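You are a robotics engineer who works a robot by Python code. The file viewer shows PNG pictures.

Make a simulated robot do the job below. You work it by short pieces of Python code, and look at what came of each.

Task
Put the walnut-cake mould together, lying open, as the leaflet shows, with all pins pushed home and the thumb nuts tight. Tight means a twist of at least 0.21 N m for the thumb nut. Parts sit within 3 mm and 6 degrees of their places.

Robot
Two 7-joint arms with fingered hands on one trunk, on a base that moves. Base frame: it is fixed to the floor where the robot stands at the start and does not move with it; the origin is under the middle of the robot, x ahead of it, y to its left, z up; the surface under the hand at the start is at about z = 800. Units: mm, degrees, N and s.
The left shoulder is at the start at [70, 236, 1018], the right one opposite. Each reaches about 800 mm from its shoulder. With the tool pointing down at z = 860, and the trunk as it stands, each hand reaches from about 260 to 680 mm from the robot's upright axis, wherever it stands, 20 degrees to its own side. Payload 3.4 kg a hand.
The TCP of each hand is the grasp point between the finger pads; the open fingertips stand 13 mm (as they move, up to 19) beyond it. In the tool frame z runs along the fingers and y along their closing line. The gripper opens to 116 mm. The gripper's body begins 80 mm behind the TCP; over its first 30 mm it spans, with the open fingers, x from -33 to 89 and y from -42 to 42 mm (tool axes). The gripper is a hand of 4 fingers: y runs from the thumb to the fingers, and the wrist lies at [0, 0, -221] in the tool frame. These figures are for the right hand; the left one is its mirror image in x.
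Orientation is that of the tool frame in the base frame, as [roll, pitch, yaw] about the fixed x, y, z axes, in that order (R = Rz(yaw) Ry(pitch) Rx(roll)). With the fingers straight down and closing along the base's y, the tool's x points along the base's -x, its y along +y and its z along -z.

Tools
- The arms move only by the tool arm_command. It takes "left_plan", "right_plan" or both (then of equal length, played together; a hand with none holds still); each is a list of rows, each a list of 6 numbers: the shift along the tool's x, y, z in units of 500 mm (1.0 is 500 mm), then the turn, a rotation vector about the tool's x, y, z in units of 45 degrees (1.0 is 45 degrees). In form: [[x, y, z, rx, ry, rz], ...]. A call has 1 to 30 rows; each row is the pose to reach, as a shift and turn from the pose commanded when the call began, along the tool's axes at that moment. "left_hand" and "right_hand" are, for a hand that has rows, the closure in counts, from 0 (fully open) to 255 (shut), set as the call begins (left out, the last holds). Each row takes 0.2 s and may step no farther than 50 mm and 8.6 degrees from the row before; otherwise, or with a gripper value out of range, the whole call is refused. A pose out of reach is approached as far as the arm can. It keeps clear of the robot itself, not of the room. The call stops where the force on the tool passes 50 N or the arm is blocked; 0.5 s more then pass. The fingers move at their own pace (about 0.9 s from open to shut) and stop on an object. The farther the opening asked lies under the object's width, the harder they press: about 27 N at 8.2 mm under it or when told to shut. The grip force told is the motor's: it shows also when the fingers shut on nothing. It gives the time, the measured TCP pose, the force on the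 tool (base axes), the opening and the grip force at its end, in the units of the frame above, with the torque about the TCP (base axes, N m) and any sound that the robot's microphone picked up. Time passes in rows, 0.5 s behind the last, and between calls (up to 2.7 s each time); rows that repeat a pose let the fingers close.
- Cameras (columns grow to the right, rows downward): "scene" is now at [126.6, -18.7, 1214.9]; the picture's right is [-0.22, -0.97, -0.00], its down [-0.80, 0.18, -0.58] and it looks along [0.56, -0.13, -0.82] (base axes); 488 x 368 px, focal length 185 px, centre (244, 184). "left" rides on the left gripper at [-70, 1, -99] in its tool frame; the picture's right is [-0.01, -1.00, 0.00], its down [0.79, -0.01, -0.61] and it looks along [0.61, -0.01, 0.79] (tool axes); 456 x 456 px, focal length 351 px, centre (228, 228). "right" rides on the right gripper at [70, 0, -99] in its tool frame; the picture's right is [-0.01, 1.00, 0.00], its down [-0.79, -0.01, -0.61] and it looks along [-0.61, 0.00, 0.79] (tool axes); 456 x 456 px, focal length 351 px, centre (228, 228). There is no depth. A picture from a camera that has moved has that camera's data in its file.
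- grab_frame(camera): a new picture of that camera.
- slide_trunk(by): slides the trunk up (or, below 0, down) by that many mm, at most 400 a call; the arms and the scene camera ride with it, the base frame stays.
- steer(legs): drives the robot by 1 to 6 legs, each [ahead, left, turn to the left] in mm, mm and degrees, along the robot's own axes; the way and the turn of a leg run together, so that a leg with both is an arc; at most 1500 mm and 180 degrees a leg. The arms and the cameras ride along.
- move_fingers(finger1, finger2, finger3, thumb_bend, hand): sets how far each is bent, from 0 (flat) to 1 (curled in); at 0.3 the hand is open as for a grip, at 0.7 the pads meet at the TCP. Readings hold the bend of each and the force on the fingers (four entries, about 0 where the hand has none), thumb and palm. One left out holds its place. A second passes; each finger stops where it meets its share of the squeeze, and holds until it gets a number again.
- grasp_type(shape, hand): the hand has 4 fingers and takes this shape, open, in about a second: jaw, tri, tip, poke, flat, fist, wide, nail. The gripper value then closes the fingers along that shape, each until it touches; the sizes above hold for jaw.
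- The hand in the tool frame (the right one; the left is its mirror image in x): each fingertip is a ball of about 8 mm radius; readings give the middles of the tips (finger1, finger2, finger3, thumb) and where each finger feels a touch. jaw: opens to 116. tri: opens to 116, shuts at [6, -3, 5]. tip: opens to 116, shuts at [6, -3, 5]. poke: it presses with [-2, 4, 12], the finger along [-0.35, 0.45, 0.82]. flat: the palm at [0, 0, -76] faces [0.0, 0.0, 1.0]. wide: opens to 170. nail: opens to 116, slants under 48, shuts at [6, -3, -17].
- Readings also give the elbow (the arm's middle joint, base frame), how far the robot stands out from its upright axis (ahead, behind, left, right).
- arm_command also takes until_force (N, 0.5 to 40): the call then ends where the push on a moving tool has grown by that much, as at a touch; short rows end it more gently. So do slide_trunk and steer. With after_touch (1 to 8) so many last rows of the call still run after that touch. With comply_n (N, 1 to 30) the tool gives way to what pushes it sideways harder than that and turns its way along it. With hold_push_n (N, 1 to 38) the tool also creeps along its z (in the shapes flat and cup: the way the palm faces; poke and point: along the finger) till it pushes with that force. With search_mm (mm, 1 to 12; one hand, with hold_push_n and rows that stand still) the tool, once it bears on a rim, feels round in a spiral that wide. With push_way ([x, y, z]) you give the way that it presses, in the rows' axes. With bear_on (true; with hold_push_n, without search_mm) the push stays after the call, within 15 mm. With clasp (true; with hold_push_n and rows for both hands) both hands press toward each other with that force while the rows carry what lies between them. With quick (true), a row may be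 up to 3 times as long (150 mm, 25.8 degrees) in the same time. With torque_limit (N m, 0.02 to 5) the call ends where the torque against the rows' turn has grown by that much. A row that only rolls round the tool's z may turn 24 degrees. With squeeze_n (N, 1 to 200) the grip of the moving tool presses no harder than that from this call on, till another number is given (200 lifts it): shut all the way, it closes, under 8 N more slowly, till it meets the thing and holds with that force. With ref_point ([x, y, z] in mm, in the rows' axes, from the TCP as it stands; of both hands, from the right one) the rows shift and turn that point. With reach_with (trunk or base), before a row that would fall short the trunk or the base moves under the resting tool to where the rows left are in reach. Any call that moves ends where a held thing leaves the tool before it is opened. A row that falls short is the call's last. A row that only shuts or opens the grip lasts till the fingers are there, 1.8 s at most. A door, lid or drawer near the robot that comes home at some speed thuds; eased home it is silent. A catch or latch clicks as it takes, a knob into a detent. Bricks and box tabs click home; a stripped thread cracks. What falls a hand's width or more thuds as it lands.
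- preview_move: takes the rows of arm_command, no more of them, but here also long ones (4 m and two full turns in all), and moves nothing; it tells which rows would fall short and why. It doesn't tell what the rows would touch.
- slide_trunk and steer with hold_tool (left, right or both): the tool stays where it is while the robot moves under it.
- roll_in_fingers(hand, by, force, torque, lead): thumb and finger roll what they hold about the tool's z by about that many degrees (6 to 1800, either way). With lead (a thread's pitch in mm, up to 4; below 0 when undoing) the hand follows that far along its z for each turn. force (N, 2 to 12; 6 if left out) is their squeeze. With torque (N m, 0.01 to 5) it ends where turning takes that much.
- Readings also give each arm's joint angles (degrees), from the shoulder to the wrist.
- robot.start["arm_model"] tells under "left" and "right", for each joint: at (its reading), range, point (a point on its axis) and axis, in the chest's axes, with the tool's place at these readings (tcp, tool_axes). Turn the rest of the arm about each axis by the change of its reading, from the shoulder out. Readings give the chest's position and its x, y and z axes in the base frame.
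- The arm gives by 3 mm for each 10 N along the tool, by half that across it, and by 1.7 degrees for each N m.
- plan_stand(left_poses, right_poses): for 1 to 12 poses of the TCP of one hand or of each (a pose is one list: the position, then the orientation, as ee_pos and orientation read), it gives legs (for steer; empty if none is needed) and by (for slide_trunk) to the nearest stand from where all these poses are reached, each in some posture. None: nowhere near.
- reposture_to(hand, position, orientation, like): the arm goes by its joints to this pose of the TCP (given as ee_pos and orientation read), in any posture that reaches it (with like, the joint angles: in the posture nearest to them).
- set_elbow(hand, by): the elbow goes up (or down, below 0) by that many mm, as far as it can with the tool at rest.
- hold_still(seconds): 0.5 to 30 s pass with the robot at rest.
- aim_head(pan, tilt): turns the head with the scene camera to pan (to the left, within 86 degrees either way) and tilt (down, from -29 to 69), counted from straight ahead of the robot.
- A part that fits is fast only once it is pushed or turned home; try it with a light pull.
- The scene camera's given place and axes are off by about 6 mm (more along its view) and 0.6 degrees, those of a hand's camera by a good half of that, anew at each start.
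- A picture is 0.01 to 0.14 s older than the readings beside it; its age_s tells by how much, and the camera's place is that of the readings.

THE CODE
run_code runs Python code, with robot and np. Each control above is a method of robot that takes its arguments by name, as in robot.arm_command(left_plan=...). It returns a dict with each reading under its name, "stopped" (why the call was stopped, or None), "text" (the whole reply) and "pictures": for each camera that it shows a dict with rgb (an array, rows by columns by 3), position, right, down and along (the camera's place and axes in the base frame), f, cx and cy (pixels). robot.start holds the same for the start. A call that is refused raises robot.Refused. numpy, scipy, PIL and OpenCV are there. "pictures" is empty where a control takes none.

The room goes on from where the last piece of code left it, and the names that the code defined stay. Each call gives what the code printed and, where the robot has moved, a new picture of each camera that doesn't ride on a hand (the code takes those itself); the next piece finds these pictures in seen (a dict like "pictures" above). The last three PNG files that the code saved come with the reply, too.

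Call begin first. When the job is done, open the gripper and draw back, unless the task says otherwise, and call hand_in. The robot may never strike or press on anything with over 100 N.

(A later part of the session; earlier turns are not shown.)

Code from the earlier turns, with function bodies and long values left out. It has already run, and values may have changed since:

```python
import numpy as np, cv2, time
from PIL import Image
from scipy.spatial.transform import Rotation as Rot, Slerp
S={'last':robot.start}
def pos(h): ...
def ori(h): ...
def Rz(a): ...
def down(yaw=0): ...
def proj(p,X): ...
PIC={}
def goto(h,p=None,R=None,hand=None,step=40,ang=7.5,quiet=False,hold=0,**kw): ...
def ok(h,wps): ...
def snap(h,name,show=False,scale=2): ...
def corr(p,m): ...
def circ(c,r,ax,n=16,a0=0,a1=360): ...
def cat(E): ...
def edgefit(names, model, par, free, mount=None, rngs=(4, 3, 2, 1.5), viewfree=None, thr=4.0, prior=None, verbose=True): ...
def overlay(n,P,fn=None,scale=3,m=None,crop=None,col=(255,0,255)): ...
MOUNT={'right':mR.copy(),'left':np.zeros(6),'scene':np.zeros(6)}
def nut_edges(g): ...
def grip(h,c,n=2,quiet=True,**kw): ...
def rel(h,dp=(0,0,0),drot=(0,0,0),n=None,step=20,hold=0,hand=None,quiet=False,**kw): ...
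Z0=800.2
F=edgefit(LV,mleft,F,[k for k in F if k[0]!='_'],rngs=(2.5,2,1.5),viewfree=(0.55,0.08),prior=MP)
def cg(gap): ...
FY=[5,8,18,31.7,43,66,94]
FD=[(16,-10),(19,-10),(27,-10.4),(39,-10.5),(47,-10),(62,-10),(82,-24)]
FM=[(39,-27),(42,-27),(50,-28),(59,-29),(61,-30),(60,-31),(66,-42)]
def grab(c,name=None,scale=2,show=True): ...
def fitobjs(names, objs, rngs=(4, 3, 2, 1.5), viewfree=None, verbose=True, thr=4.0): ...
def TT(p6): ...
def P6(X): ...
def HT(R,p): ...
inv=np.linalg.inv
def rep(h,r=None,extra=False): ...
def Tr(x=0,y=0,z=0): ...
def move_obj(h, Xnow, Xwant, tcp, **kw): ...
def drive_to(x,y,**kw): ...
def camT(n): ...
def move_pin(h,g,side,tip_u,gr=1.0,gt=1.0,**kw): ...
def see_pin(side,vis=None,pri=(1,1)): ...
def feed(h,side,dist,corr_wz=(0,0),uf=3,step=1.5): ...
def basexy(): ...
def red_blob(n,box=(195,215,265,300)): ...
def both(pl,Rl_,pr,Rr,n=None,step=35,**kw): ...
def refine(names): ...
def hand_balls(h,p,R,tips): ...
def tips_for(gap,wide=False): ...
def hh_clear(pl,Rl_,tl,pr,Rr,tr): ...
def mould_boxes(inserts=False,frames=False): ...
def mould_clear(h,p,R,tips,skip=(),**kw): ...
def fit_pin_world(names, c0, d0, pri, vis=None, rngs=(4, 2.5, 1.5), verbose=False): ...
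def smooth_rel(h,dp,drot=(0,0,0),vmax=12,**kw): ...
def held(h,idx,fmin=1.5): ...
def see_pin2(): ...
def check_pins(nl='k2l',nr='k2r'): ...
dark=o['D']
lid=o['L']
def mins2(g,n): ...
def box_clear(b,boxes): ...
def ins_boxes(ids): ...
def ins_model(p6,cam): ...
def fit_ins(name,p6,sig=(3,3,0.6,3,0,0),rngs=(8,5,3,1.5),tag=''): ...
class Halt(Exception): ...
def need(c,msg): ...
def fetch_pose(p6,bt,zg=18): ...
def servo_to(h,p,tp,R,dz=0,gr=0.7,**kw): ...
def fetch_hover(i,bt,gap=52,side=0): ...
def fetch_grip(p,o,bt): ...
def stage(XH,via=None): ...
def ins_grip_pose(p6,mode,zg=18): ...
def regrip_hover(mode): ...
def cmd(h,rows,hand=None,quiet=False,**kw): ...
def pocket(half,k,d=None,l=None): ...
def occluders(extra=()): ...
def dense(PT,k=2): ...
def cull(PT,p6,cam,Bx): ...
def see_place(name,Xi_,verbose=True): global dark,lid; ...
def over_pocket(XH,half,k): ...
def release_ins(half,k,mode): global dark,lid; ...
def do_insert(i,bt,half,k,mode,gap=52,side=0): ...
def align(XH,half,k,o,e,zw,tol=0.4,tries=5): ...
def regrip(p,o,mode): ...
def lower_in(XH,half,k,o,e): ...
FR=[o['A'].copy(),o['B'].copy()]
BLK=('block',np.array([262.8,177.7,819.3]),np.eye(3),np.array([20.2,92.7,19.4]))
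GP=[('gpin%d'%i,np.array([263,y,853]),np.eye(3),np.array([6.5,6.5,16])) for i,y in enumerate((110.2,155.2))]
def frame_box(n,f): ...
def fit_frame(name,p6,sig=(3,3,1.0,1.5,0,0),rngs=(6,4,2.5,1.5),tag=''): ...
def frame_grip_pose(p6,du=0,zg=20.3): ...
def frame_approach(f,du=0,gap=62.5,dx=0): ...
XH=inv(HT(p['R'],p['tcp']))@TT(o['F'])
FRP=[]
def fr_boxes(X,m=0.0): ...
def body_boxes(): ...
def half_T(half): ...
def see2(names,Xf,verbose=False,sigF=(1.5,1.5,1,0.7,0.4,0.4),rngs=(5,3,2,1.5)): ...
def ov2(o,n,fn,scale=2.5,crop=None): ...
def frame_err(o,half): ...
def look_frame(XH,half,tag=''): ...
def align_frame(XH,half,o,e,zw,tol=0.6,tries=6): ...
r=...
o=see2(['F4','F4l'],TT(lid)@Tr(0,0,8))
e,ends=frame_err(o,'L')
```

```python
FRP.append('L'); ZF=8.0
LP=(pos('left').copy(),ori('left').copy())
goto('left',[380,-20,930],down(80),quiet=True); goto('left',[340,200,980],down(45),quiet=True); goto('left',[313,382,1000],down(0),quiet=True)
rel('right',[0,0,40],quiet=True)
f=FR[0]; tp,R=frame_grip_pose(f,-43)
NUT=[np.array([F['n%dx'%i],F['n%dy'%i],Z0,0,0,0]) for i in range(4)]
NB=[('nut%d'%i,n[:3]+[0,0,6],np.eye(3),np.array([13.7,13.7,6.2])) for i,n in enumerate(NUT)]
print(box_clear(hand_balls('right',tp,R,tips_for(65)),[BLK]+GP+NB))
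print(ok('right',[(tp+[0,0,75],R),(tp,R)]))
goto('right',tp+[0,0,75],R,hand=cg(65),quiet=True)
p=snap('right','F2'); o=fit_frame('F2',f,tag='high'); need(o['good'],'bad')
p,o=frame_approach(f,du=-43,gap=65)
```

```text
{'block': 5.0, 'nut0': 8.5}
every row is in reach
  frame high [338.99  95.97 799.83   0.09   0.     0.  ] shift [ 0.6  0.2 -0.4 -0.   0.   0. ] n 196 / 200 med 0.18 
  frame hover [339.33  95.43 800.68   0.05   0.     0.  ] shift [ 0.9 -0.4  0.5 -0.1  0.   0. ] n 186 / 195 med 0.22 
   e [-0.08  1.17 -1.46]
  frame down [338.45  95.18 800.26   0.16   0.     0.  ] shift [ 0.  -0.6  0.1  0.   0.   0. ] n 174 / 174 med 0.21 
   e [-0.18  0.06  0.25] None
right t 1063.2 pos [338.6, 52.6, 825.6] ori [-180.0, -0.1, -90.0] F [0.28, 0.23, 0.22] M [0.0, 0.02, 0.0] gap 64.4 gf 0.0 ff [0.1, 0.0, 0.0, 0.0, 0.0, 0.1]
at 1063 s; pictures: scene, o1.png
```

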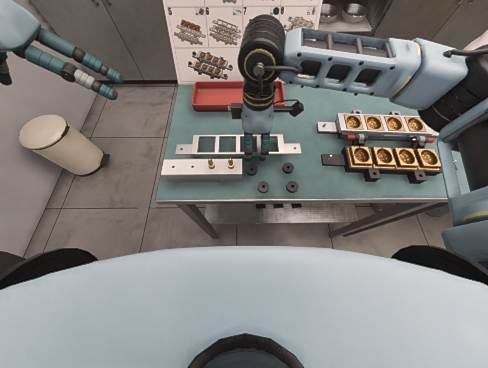

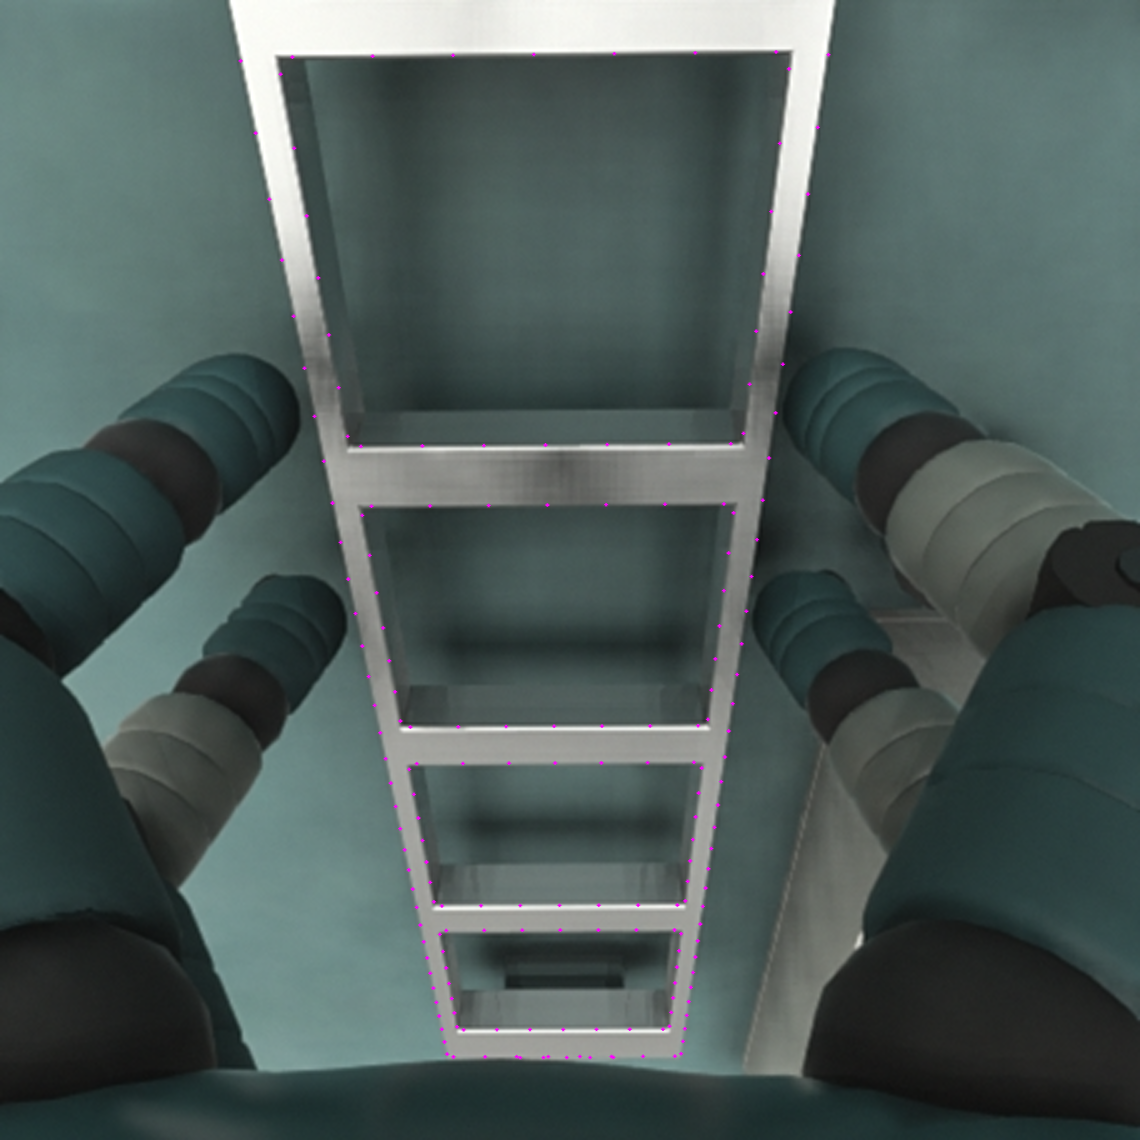

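```python
rel('right',[0,0,-1.2],quiet=True,until_force=3)
r=grip('right',cg(46),6,quiet=False,squeeze_n=18); need(held('right',(0,1,2,4),5),'no grip')
smooth_rel('right',[0,0,7],vmax=3,quiet=True)
smooth_rel('right',[42,0,0],vmax=8,quiet=True); rep('right')
r=rel('right',[0,0,-11],n=11,until_force=3,quiet=True); need(r['stopped'],'no table touch')
grip('right',cg(66),4); rel('right',[0,0,22],step=8,quiet=True)
p=snap('right','F2'); o=fit_frame('F2',FR[0]+[42,0,0,0,0,0],tag='moved'); need(o['good'],'bad')
f=o['F'].copy(); f[2]=Z0
p,o=frame_approach(f,du=0,gap=65)
```

```text
right t 1065.3 pos [339.4, 52.6, 823.5] ori [-180.0, -0.1, -90.0] F [0.07, 0.15, 0.12] M [0.03, 0.01, 0.02] gap 52.6 gf 18.1 ff [16.6, 16.4, 15.5, 0.0, 17.7, 0.0] 
right t 1068.5 pos [380.7, 51.7, 831.4] ori [179.9, -0.3, -90.0] F [0.3, 0.9, -2.0] M [-0.07, 0.0, -0.04] gap 52.6 gf 17.7 ff [16.8, 16.3, 15.5, 0.0, 17.8, 0.1] 
  frame moved [381.52  96.05 799.77  -0.09   0.     0.  ] shift [ 1.1  0.2 -0.4 -0.2  0.   0. ] n 190 / 197 med 0.20 
  frame hover [382.2   95.44 800.22  -0.06   0.     0.  ] shift [ 0.7 -0.6  0.   0.   0.   0. ] n 168 / 170 med 0.23 
   e [ 0.18 -0.2   0.25]
  frame down [382.05  95.9  800.32  -0.09   0.     0.  ] shift [ 0.5 -0.1  0.1  0.   0.   0. ] n 163 / 166 med 0.24 
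   e [ 0.3 -0.8 -0.3] None
right t 1079.9 pos [381.1, 96.5, 826.7] ori [179.9, -0.2, -90.0] F [0.19, 0.25, 0.31] M [0.0, -0.01, 0.03] gap 66.5 gf 0.1 ff [0.1, 0.0, 0.0, 0.1, 0.1, 0.0]
at 1080 s; pictures: scene, o1.png
```

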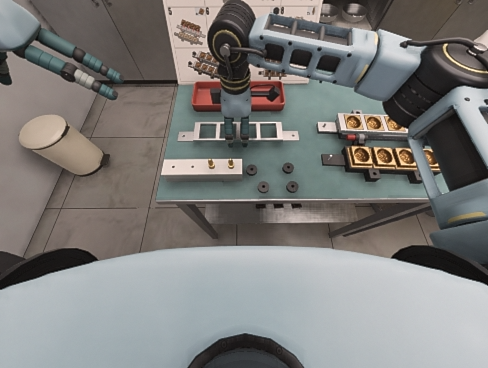

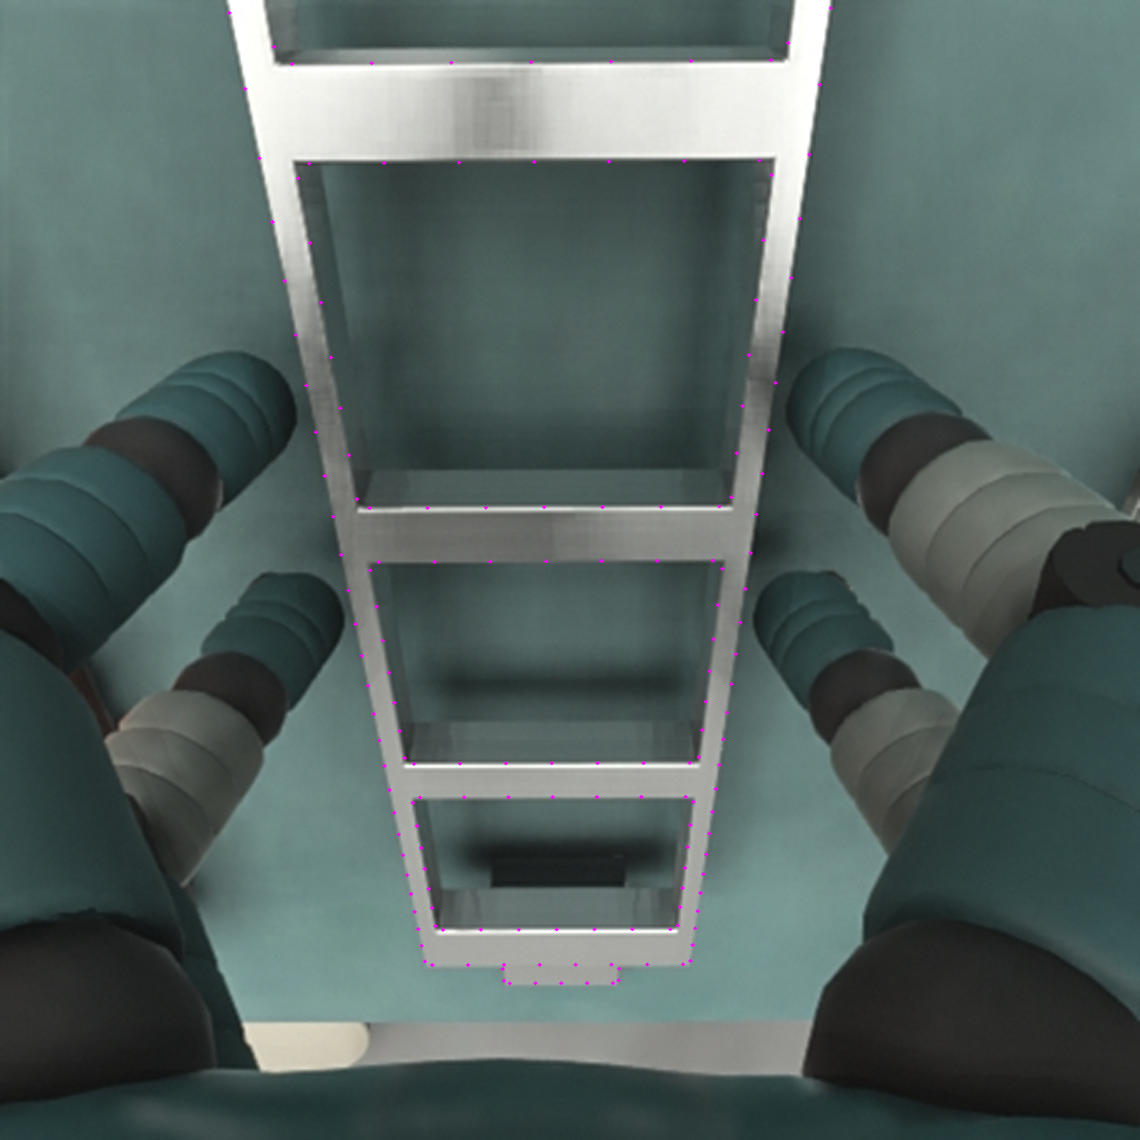

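```python
rel('right',[0,0,-1.6],quiet=True,until_force=3)
r=grip('right',cg(46),6,quiet=False,squeeze_n=18); need(held('right',(0,1,2,4),5),'no grip')
smooth_rel('right',[0,0,12],vmax=4,quiet=True)
p=snap('right','F3'); o=fit_frame('F3',o['F']+[0,0,12,0,0,0],sig=(2,2,2,1,1,1),tag='lifted'); need(o['good'],'bad')
XH=inv(HT(p['R'],p['tcp']))@TT(o['F']); print(P6(inv(XH)))
smooth_rel('right',[0,0,60],vmax=12,quiet=True)
Xa=TT(dark)@Tr(0,0,70)@inv(XH)
t=ok('right',[(Xa[:3,3],Xa[:3,:3]),(Xa[:3,3]-[0,0,63],Xa[:3,:3])]); print(t); need(t.startswith('every'),t)
smooth_rel('right',Xa[:3,3]-pos('right'),Rot.from_matrix(Xa[:3,:3]@ori('right').T).as_rotvec(degrees=True),vmax=22,quiet=True)
need(held('right',(0,1,2,4),5),'lost')
smooth_rel('right',[0,0,-22],vmax=8,quiet=True)
for P_,R_ in (((310,-62,885),down(80)),((330,-55,890),down(70)),((345,-55,890),down(65))):
    P_=np.array(P_,float); t=ok('left',[(np.array([340,200,980]),down(45)),(P_+[0,30,40],R_),(P_,R_)]); print(P_,t, hh_clear(P_,R_,tips_for(0,True),pos('right'),ori('right'),S['last']['right_fingertips']))
    if t.startswith('every'):
        goto('left',[340,200,980],down(45),quiet=True); goto('left',P_+[0,30,40],R_,quiet=True); goto('left',P_,R_,step=15,until_force=4); break
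p,o,e=look_frame(XH,'D'); ov2(o,'F4','o1.png',2); ov2(o,'F4l','o2.png',2)
```

```text
right t 1082.4 pos [381.1, 96.4, 823.2] ori [179.9, -0.2, -90.0] F [0.11, -0.32, 0.06] M [-0.01, -0.03, 0.03] gap 52.3 gf 18.3 ff [16.7, 16.6, 15.9, 0.0, 17.7, 0.0] 
  frame lifted [381.61  96.49 811.83  -0.18  -0.07  -0.42] shift [-0.4  0.6 -0.5 -0.1 -0.1 -0.4] n 138 / 146 med 0.22 
[  0.62   0.63  23.5  -89.83 179.57  -0.13]
every row is in reach
[310. -62. 885.] every row is in reach 130.65422023094396
left t 1100.7 pos [309.3, -62.7, 883.3] ori [180.0, -0.3, -100.3] F [-0.8, -0.1, 0.1] M [-0.01, -0.06, 0.0] gap 169.7 gf 0.0 ff [0.1, 0.1, 0.1, 0.0, 0.0, 0.0] 
   e [-0.55 -1.66 45.56  0.08 -0.16 -0.07] ends [[-0.8, -1.7, 45.1], [-0.3, -1.7, 46.0]] n 615 med 0.26 mould [ 292.33 -288.59  800.16   -3.25] F [-0.45, -0.04, -1.73]
at 1101 s; pictures: scene, o1.png, o2.png
```

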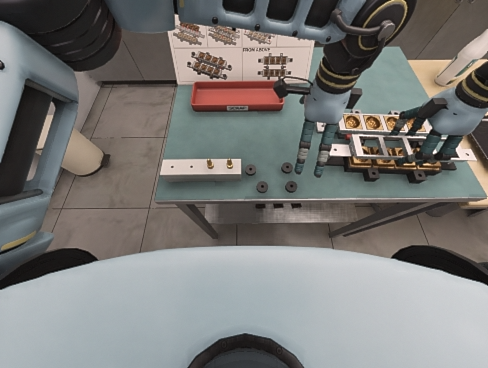

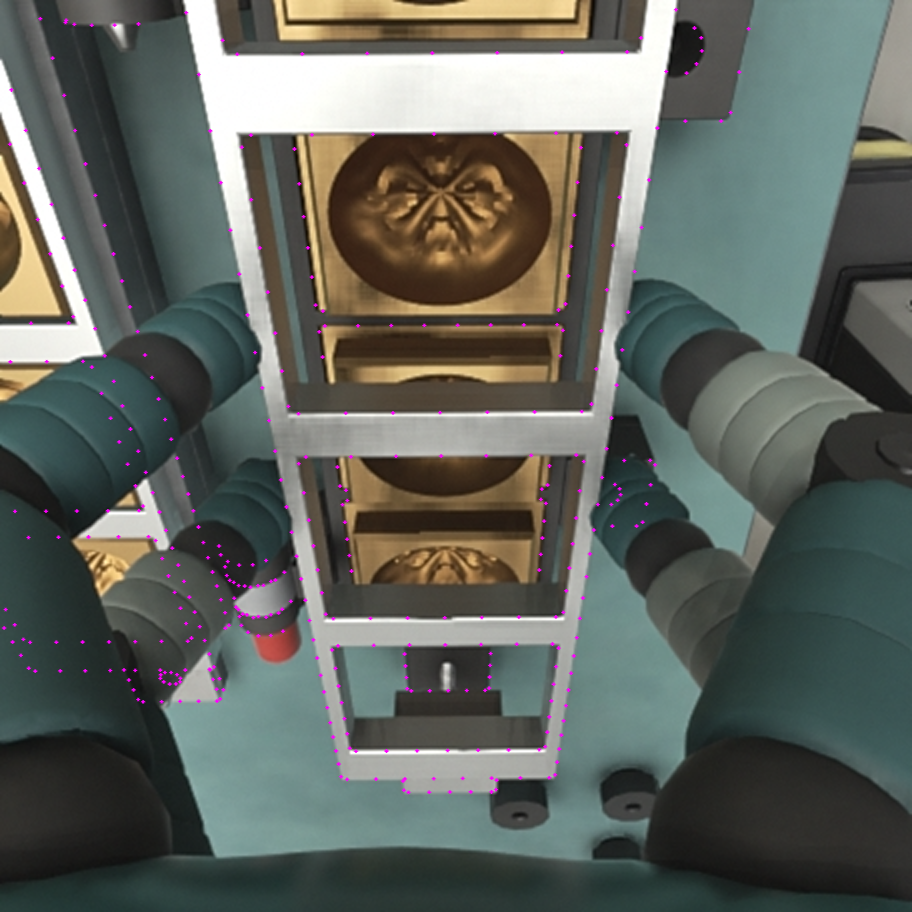

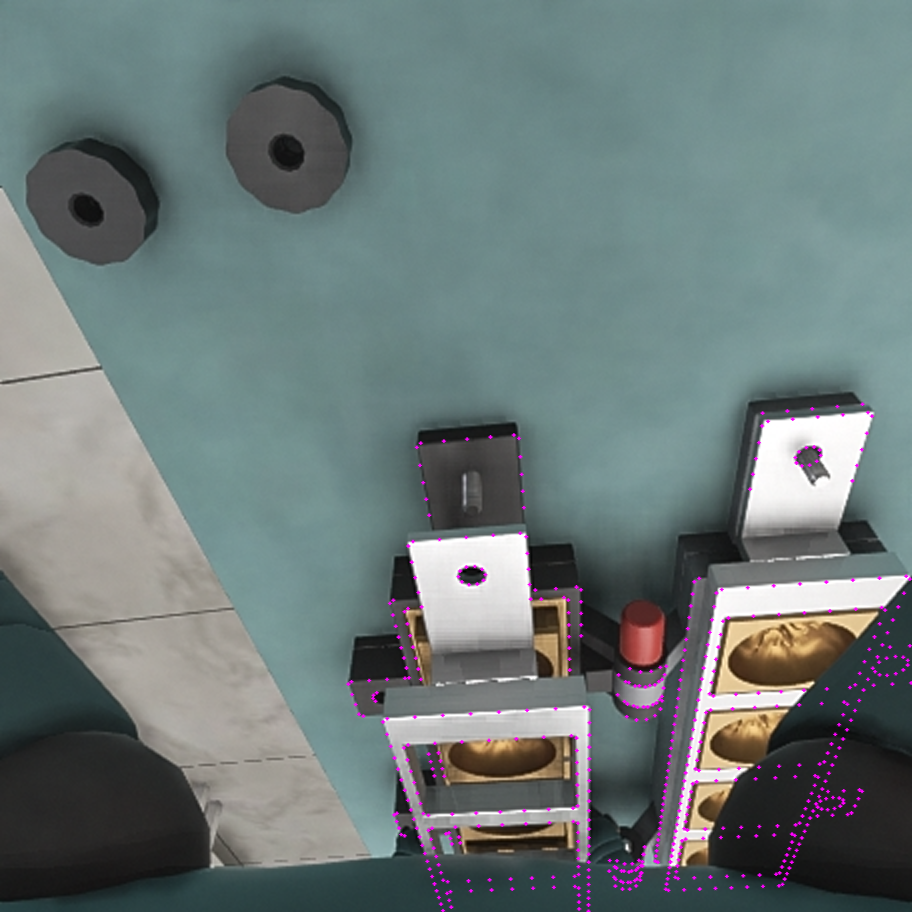

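```python
o,e=align_frame(XH,'D',o,e,26.5,tol=0.75)
_,ends=frame_err(o,'D'); need(np.linalg.norm(ends[:,:2],axis=1).max()<1.0,'not aligned')
r=rel('right',[0,0,-9],n=9,until_force=3,quiet=True); p,o,e=look_frame(XH,'D','lowered '+str(bool(r['stopped'])))
if not r['stopped']:
    r=rel('right',Rz(dark[3])@[-0.5*e[0],-0.5*e[1],0]+[0,0,-12],n=12,until_force=3,quiet=True); p,o,e=look_frame(XH,'D','lowered '+str(bool(r['stopped'])))
rep('right'); ov2(o,'F4','o1.png',2); ov2(o,'F4l','o2.png',2)
```

```text
aligned e [ 0.14 -0.38 26.32  0.11  0.08  0.49] ends [[-0.2, -0.4, 26.5], [0.4, -0.4, 26.1]] n 609 med 0.22 mould [ 292.67 -288.35  800.38   -3.21] F [0.26, -0.29, -1.86]
  lowered False e [ 0.75 -0.73 17.33  0.08 -0.11  0.55] ends [[0.5, -0.7, 17.0], [1.0, -0.7, 17.6]] n 546 med 0.22 mould [ 292.68 -288.14  800.13   -3.21] F [-0.07, 0.85, -0.45]
  lowered True e [0.63 0.31 8.81 0.18 0.15 0.88] ends [[0.2, 0.3, 9.2], [1.1, 0.3, 8.4]] n 564 med 0.21 mould [ 292.13 -288.3   800.16   -3.34] F [-0.64, -0.61, 0.04]
right t 1109.7 pos [292.9, -287.3, 833.0] ori [179.6, 0.0, -93.0] F [-0.64, -0.61, 0.04] M [-0.02, 0.01, 0.0] gap 52.7 gf 17.8 ff [17.7, 17.6, 18.0, 0.0, 16.9, 0.0]
at 1110 s; pictures: scene, o1.png, o2.png
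```

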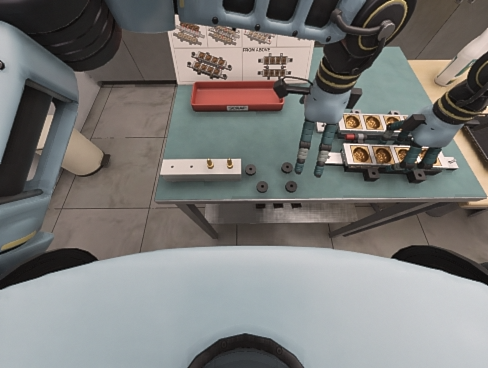

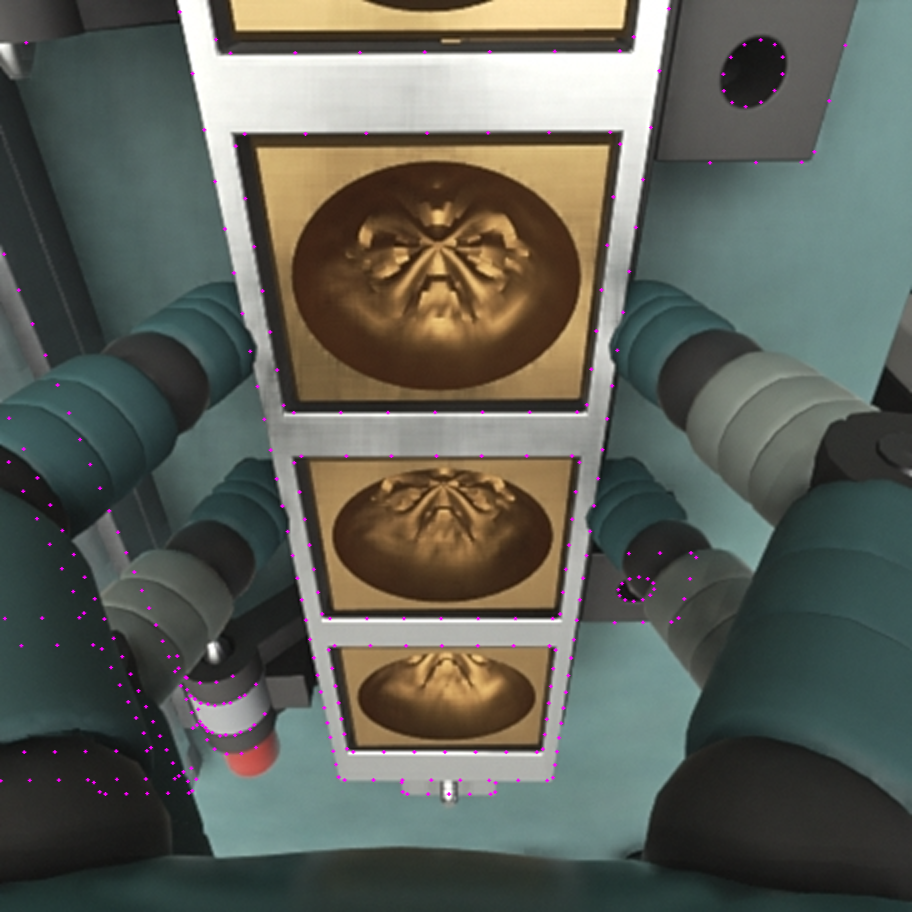

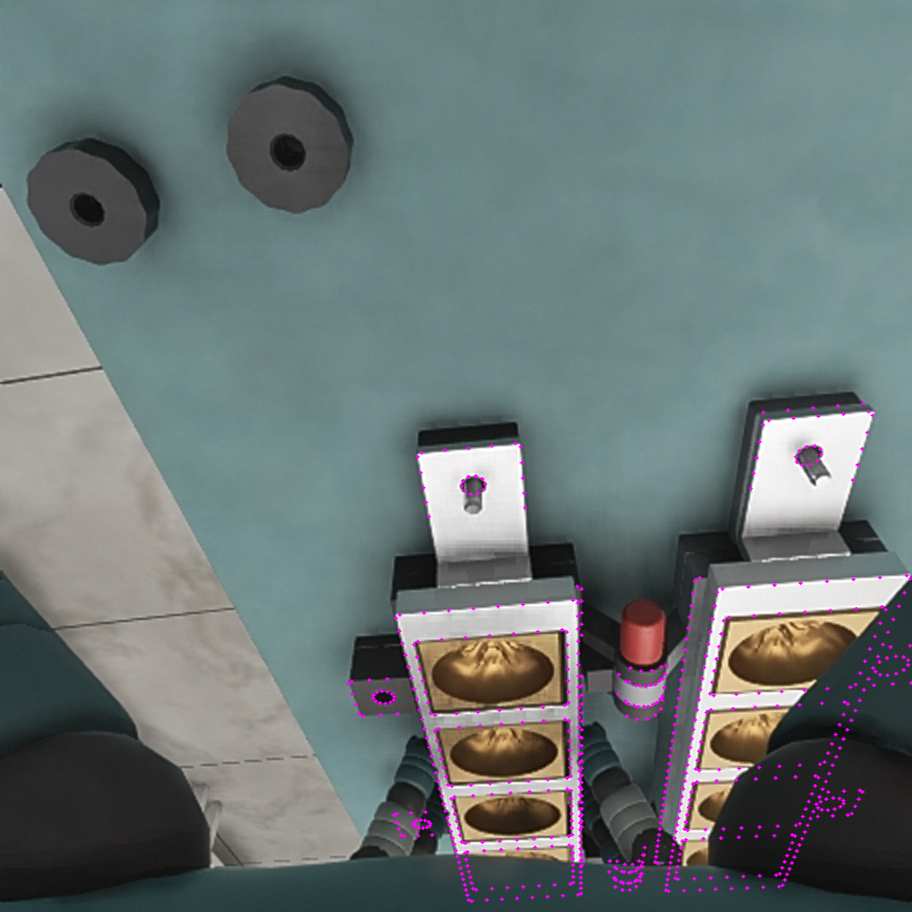

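```python
grip('right',cg(66),4); rel('right',[0,0,30],step=8,quiet=True); grip('right',cg(80),3)
p=snap('right','F4'); grab('left','F4l',show=False)
o=see2(['F4','F4l'],TT(dark)@Tr(0,0,8)); e,ends=frame_err(o,'D'); print(e,ends,o['_n'],o['_med'],o['M'])
FRP.append('D')
overlay('F4l',None,'o1.png',8,crop=(0,25,190,145)); overlay('F4l',None,'o2.png',6,crop=(190,185,450,330))
```

```text
[ 0.46  0.34  8.06  0.14 -0.01  0.07] [[0.09 0.34 8.02]
 [0.83 0.34 8.1 ]] 685 0.19135906438516143 [ 292.35 -287.98  800.23   -3.33    0.08   -0.01]
at 1114 s; pictures: scene, o1.png, o2.png
```

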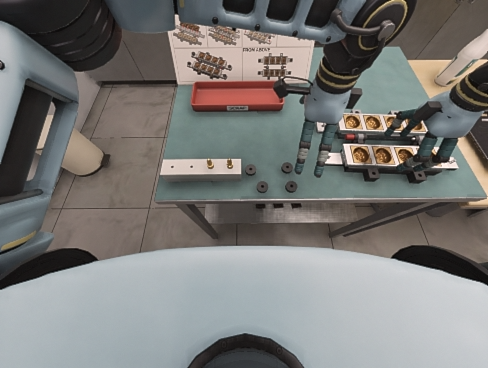

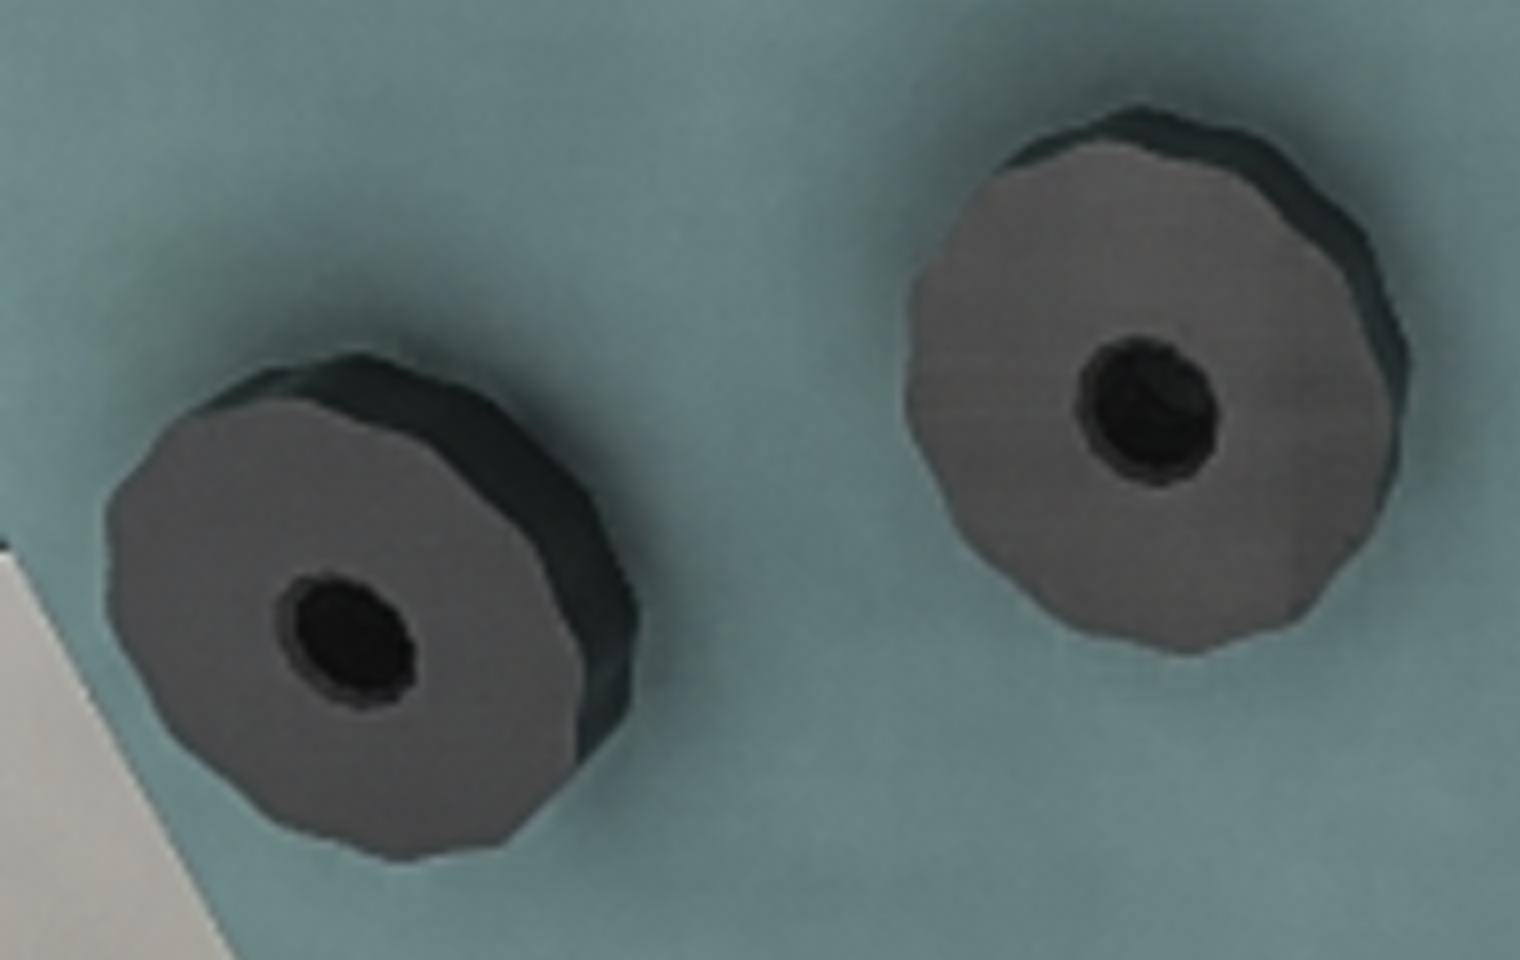

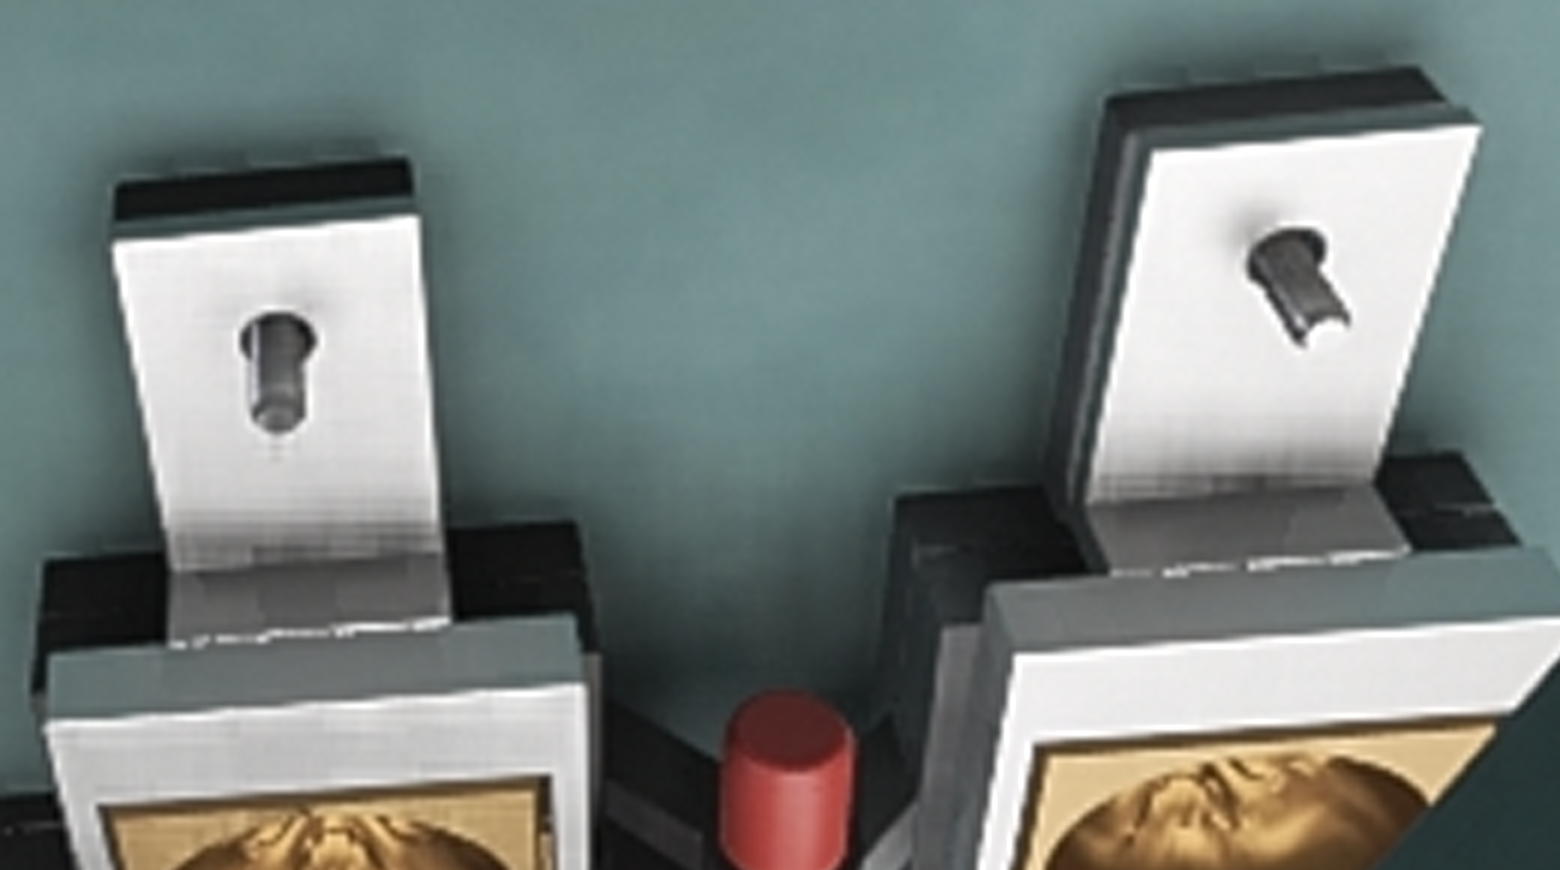

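```python
goto('left',[320,-20,935],down(80),quiet=True); goto('left',[340,200,980],down(45),quiet=True); goto('left',[313,382,1000],down(0),quiet=True)
rel('right',[0,0,50],quiet=True)
am=robot.start['arm_model']['right']
print({k:(v if k!='joints' else None) for k,v in am.items()} if isinstance(am,dict) else am)
for j in (am['joints'] if 'joints' in am else []): print(j)
print(S['last']['right_joint angles'])
print(FY,FD,FM)
def stud(half,s,z=23): return (half_T(half)@[0,s*152,z,1])[:3]
Xd=TT(dark)
FB=[('frame',(Xd@[0,0,26,1])[:3],Xd[:3,:3],np.array([29.6,117.8,5.1])),('body',(Xd@[0,0,10,1])[:3],Xd[:3,:3],np.array([33,111,10])),('pinhead',(Xd@[52,98.5,31.5,1])[:3],Xd[:3,:3],np.array([7,9,7]))]
for gap in (2,5,12,18):
    row=[]
    for yaw in range(0,181,15):
        b=hand_balls('right',stud('D',1,20+4.8),down(yaw+dark[3]),tips_for(gap)); c=box_clear(b,FB); row.append(min(c.values()) if c else 12)
    print(gap,row)
```

```text
{'at': [10.22, 131.95, 11.76, 89.16, -46.22, 109.35, 97.59], 'range': [[-66.0, 170.0], [-23.0, 147.0], [-147.0, 147.0], [2.0, 144.0], [-164.0, 164.0], [-115.0, 115.0], [-172.0, 172.0]], 'point': [[67.8, -167.7, 0.5], [67.8, -234.6, 0.6], [58.0, -295.6, 54.6], [61.8, -433.8, 190.0], [148.7, -443.0, 241.3], [341.5, -417.0, 310.2], [341.6, -417.1, 255.2]], 'axis': [[0.0, -1.0, 0.0015], [-0.9837, -0.0003, -0.1796], [-0.12, -0.7428, 0.6587], [-0.3312, 0.6555, 0.6787], [0.934, 0.1258, 0.3342], [-0.1326, 0.9912, -0.0026], [0.0033, -0.0021, -1.0]], 'slides': [False, False, False, False, False, False, False], 'tcp': [342.2, -417.5, 88.8], 'tool_axes': [[-1.0, -0.0005, -0.0033], [-0.0005, 1.0, -0.0021], [0.0033, -0.0021, -1.0]]}
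[87.0, 88.0, -67.8, 121.1, -79.8, 106.7, 37.5]
[5, 8, 18, 31.7, 43, 66, 94] [(16, -10), (19, -10), (27, -10.4), (39, -10.5), (47, -10), (62, -10), (82, -24)] [(39, -27), (42, -27), (50, -28), (59, -29), (61, -30), (60, -31), (66, -42)]
2 [2.2, 0.1, -1.2, -1.3, -0.2, 2.7, 6.8, 2.7, -0.2, -1.3, -1.2, 0.1, 2.2]
5 [1.6, -0.4, -1.7, -1.7, -0.5, 2.5, 6.8, 2.5, -0.5, -1.7, -1.7, -0.4, 1.6]
12 [0.3, -1.8, -2.8, -3.2, -1.6, 1.8, 6.8, 1.8, -1.6, -3.2, -2.8, -1.8, 0.3]
18 [-0.8, -2.9, -4.8, -4.8, -2.8, 1.2, 6.8, 1.2, -2.8, -4.8, -4.8, -2.9, -0.8]
at 1120 s; pictures: scene
```

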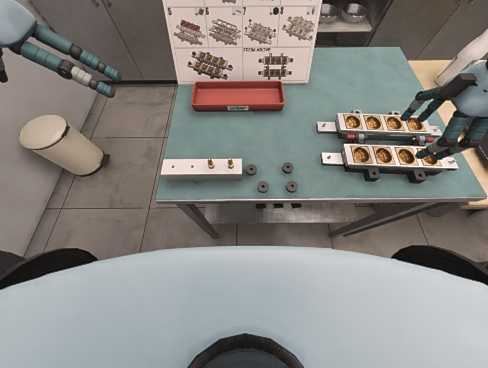

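```python
drive_to(-70,0)
PTN=nut_edges(F)
def nut_model(p6,cam,bottom=True):
    E=[circ([0,0,F['nh']],F['nr'],'z',42),circ([0,0,F['nh']],F['nri'],'z',14)]
    cl=(inv(TT(p6))@np.append(cam,1))[:3]; a=np.degrees(np.arctan2(cl[1],cl[0]))
    if bottom: E.append(circ([0,0,0],F['nr'],'z',14,a-55,a+63))
    return cat(E)
def fit_nut(name,p6,sig=(3,3,0.8,0,0,0),rngs=(8,5,3,2),tag='',bottom=True):
    p=PIC[name]; cam=corr(p,MOUNT[p['cam']])['position']
    o=fitobjs([name],{'N':(nut_model(p6,cam,bottom),p6,sig)},rngs=rngs,verbose=False,thr=2.5)
    uv=proj(corr(p,MOUNT[p['cam']]),o['_P']); ins=(uv>3).all(1)&(uv<452).all(1)
    vis=p['mask'][uv[ins,1].astype(int),uv[ins,0].astype(int)].sum()
    o['good']=o['_n']>=18 and o['_med']<0.6 and o['_n']>=0.6*vis
    print('  nut',tag,o['N'],'shift',(o['N']-p6).round(1),'n',o['_n'],'/',vis,'med %.2f'%o['_med'],'' if o['good'] else 'BAD')
    return o
n=NUT[1]; R=down(90)
print(ok('right',[(n[:3]+[0,0,110],R),(n[:3]+[0,0,14],R)]))
goto('right',n[:3]+[0,0,110],R,hand=cg(30),quiet=True); goto('right',n[:3]+[0,0,45],R,quiet=True,step=15)
p=snap('right','N1'); o=fit_nut('N1',n,tag='hover'); overlay('N1',o['_P'],'o1.png',2.5); rep('right'); print(S['last']['right_joint angles'],S['last']['right_fingertips'])
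```

```text
base [-71.2, -3.4, -0.3] stands [479.0, 263.0, 550.0, 572.0] None
Traceback (most recent call last):
  File "code128", line 17, in <module>
    print(ok('right',[(n[:3]+[0,0,110],R),(n[:3]+[0,0,14],R)]))
          ~~^^^^^^^^^^^^^^^^^^^^^^^^^^^^^^^^^^^^^^^^^^^^^^^^^^
  File "code12", line 7, in ok
    rows=plan(h,wps,step=60,ang=12)
  File "code3", line 12, in plan
    rows.append(row(h,pa+(p-pa)*i/n,Ra@Rot.from_rotvec(rv*i/n).as_matrix(),p0,R0))
                ~~~^^^^^^^^^^^^^^^^^^^^^^^^^^^^^^^^^^^^^^^^^^^^^^^^^^^^^^^^^^^^^^
TypeError: 'list' object is not callable
at 1121 s; pictures: scene
```

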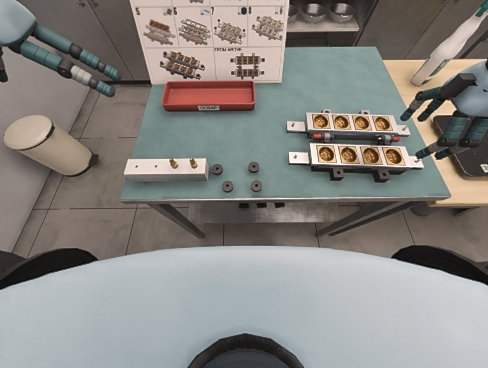

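```python
def row(h,p,R,p0=None,R0=None):
    p0=pos(h) if p0 is None else p0; R0=ori(h) if R0 is None else R0
    return list(R0.T@(np.asarray(p,float)-p0)/500)+list(Rot.from_matrix(R0.T@R).as_rotvec(degrees=True)/45)
n=NUT[1]; R=down(90)
print(ok('right',[(n[:3]+[0,0,110],R),(n[:3]+[0,0,14],R)]))
goto('right',n[:3]+[0,0,110],R,hand=cg(30),quiet=True); goto('right',n[:3]+[0,0,45],R,quiet=True,step=15)
p=snap('right','N1'); o=fit_nut('N1',n,tag='hover'); overlay('N1',o['_P'],'o1.png',2.5); rep('right'); print(S['last']['right_joint angles'],S['last']['right_fingertips'])
```

```text
every row is in reach
  nut hover [275.1  -29.18 799.     0.     0.     0.  ] shift [ 0.2  1.1 -1.2  0.   0.   0. ] n 62 / 70 med 0.65 BAD
right t 1126.6 pos [276.0, -32.6, 846.3] ori [-180.0, -0.1, -90.1] F [0.01, 0.08, 0.23] M [0.0, -0.02, -0.03] gap 29.6 gf 0.1 ff [0.0, 0.0, 0.0, 0.0, 0.1, 0.0] 
[91.9, 26.5, -85.4, 118.6, -86.0, 93.9, 92.2] [[19.2, 22.5, 4.9], [-18.7, 23.1, 5.0], [-18.5, -23.4, 5.2], [19.2, -23.1, 3.8]]
at 1127 s; pictures: scene, o1.png
```

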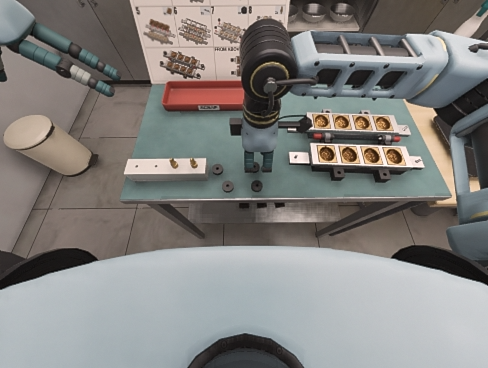

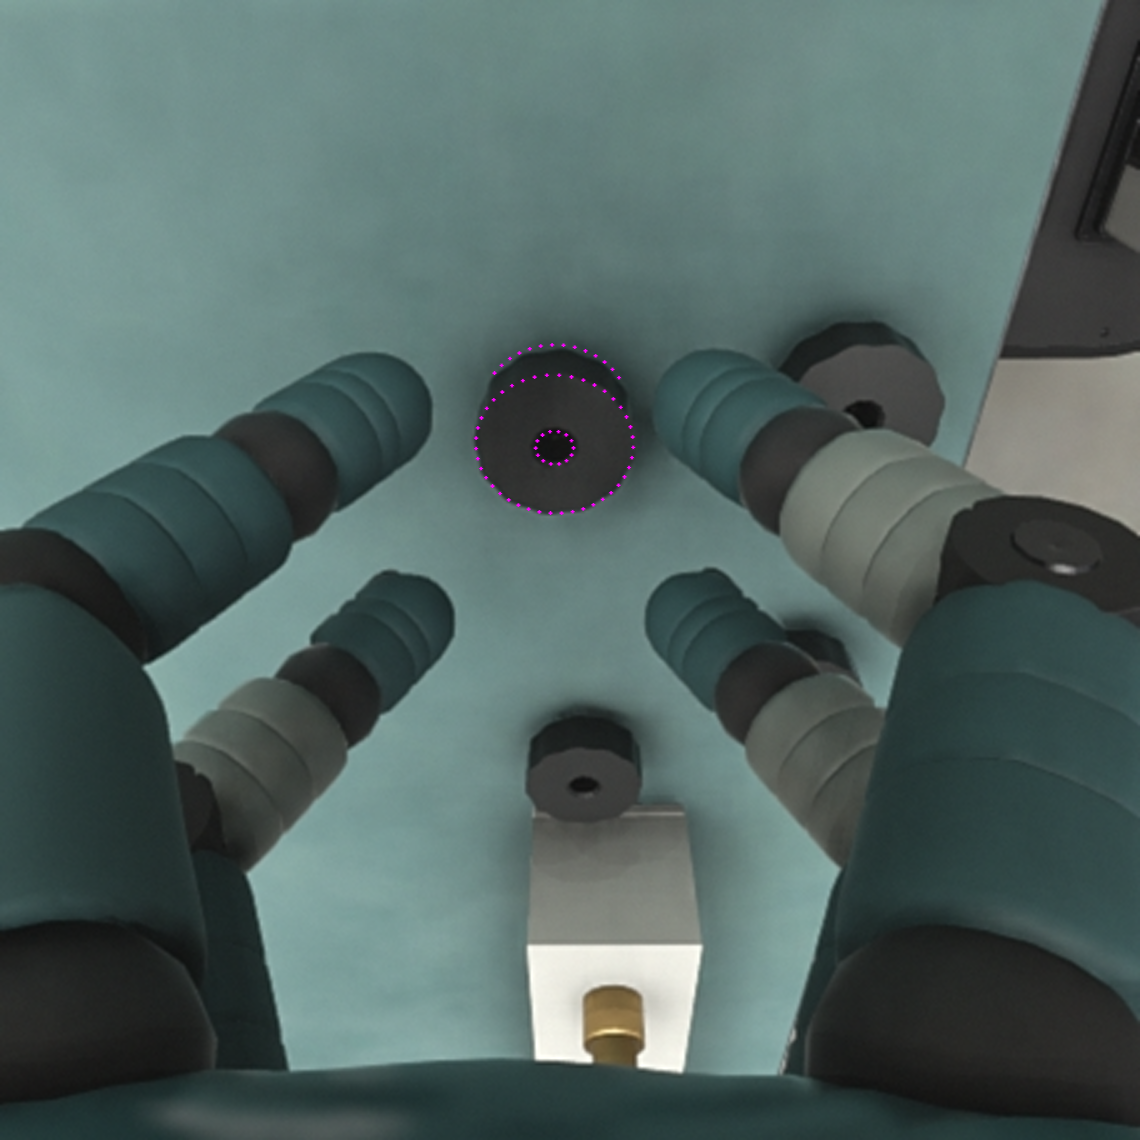

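```python
def mdl(g,n):
    cam=corr(PIC[n],MOUNT[PIC[n]['cam']])['position']; E=[]
    for i in ((1,0) if n=='N1' else (1,3)):
        c=np.array([g['x%d'%i],g['y%d'%i],g['z']]); a=np.degrees(np.arctan2(*(cam-NUT[i][:3])[[1,0]]))
        E+=[circ(c+[0,0,g['nh']],g['nr'],'z',60),circ(c+[0,0,g['nh']],g['nri'],'z',16),circ(c,g['nr'],'z',24,a-55,a+60)]
    return cat(E)
par={'nh':11.2,'nr':13.6,'nri':3.3,'z':799.8}
for i in (0,1,3): par['x%d'%i],par['y%d'%i]=NUT[i][:2]
par['y1']+=0.7
g=edgefit(['N1','F4l'],mdl,par,list(par),rngs=(5,3,2,1.5),viewfree=(0.6,0.05),thr=2.0,prior={'z':(799.7,0.3)})
overlay('N1',mdl(g,'N1')[0],'o1.png',10,m=MOUNT['right']+g['_views'][0],crop=(180,130,270,220))
Image.fromarray(np.clip(overlay('N1',None,None,10,crop=(180,130,270,220)).astype(float)*2.2,0,255).astype(np.uint8)).save('o2.png')
```

```text
fit: n 390 med 0.27 rms 0.49 {'nh': 9.94, 'nr': 13.93, 'nri': 3.91, 'z': 799.82, 'x0': 269.17, 'y0': 63.26, 'x1': 274.5, 'y1': -29.64, 'x3': 221.98, 'y3': -34.21}
at 1127 s; pictures: o1.png, o2.png
```

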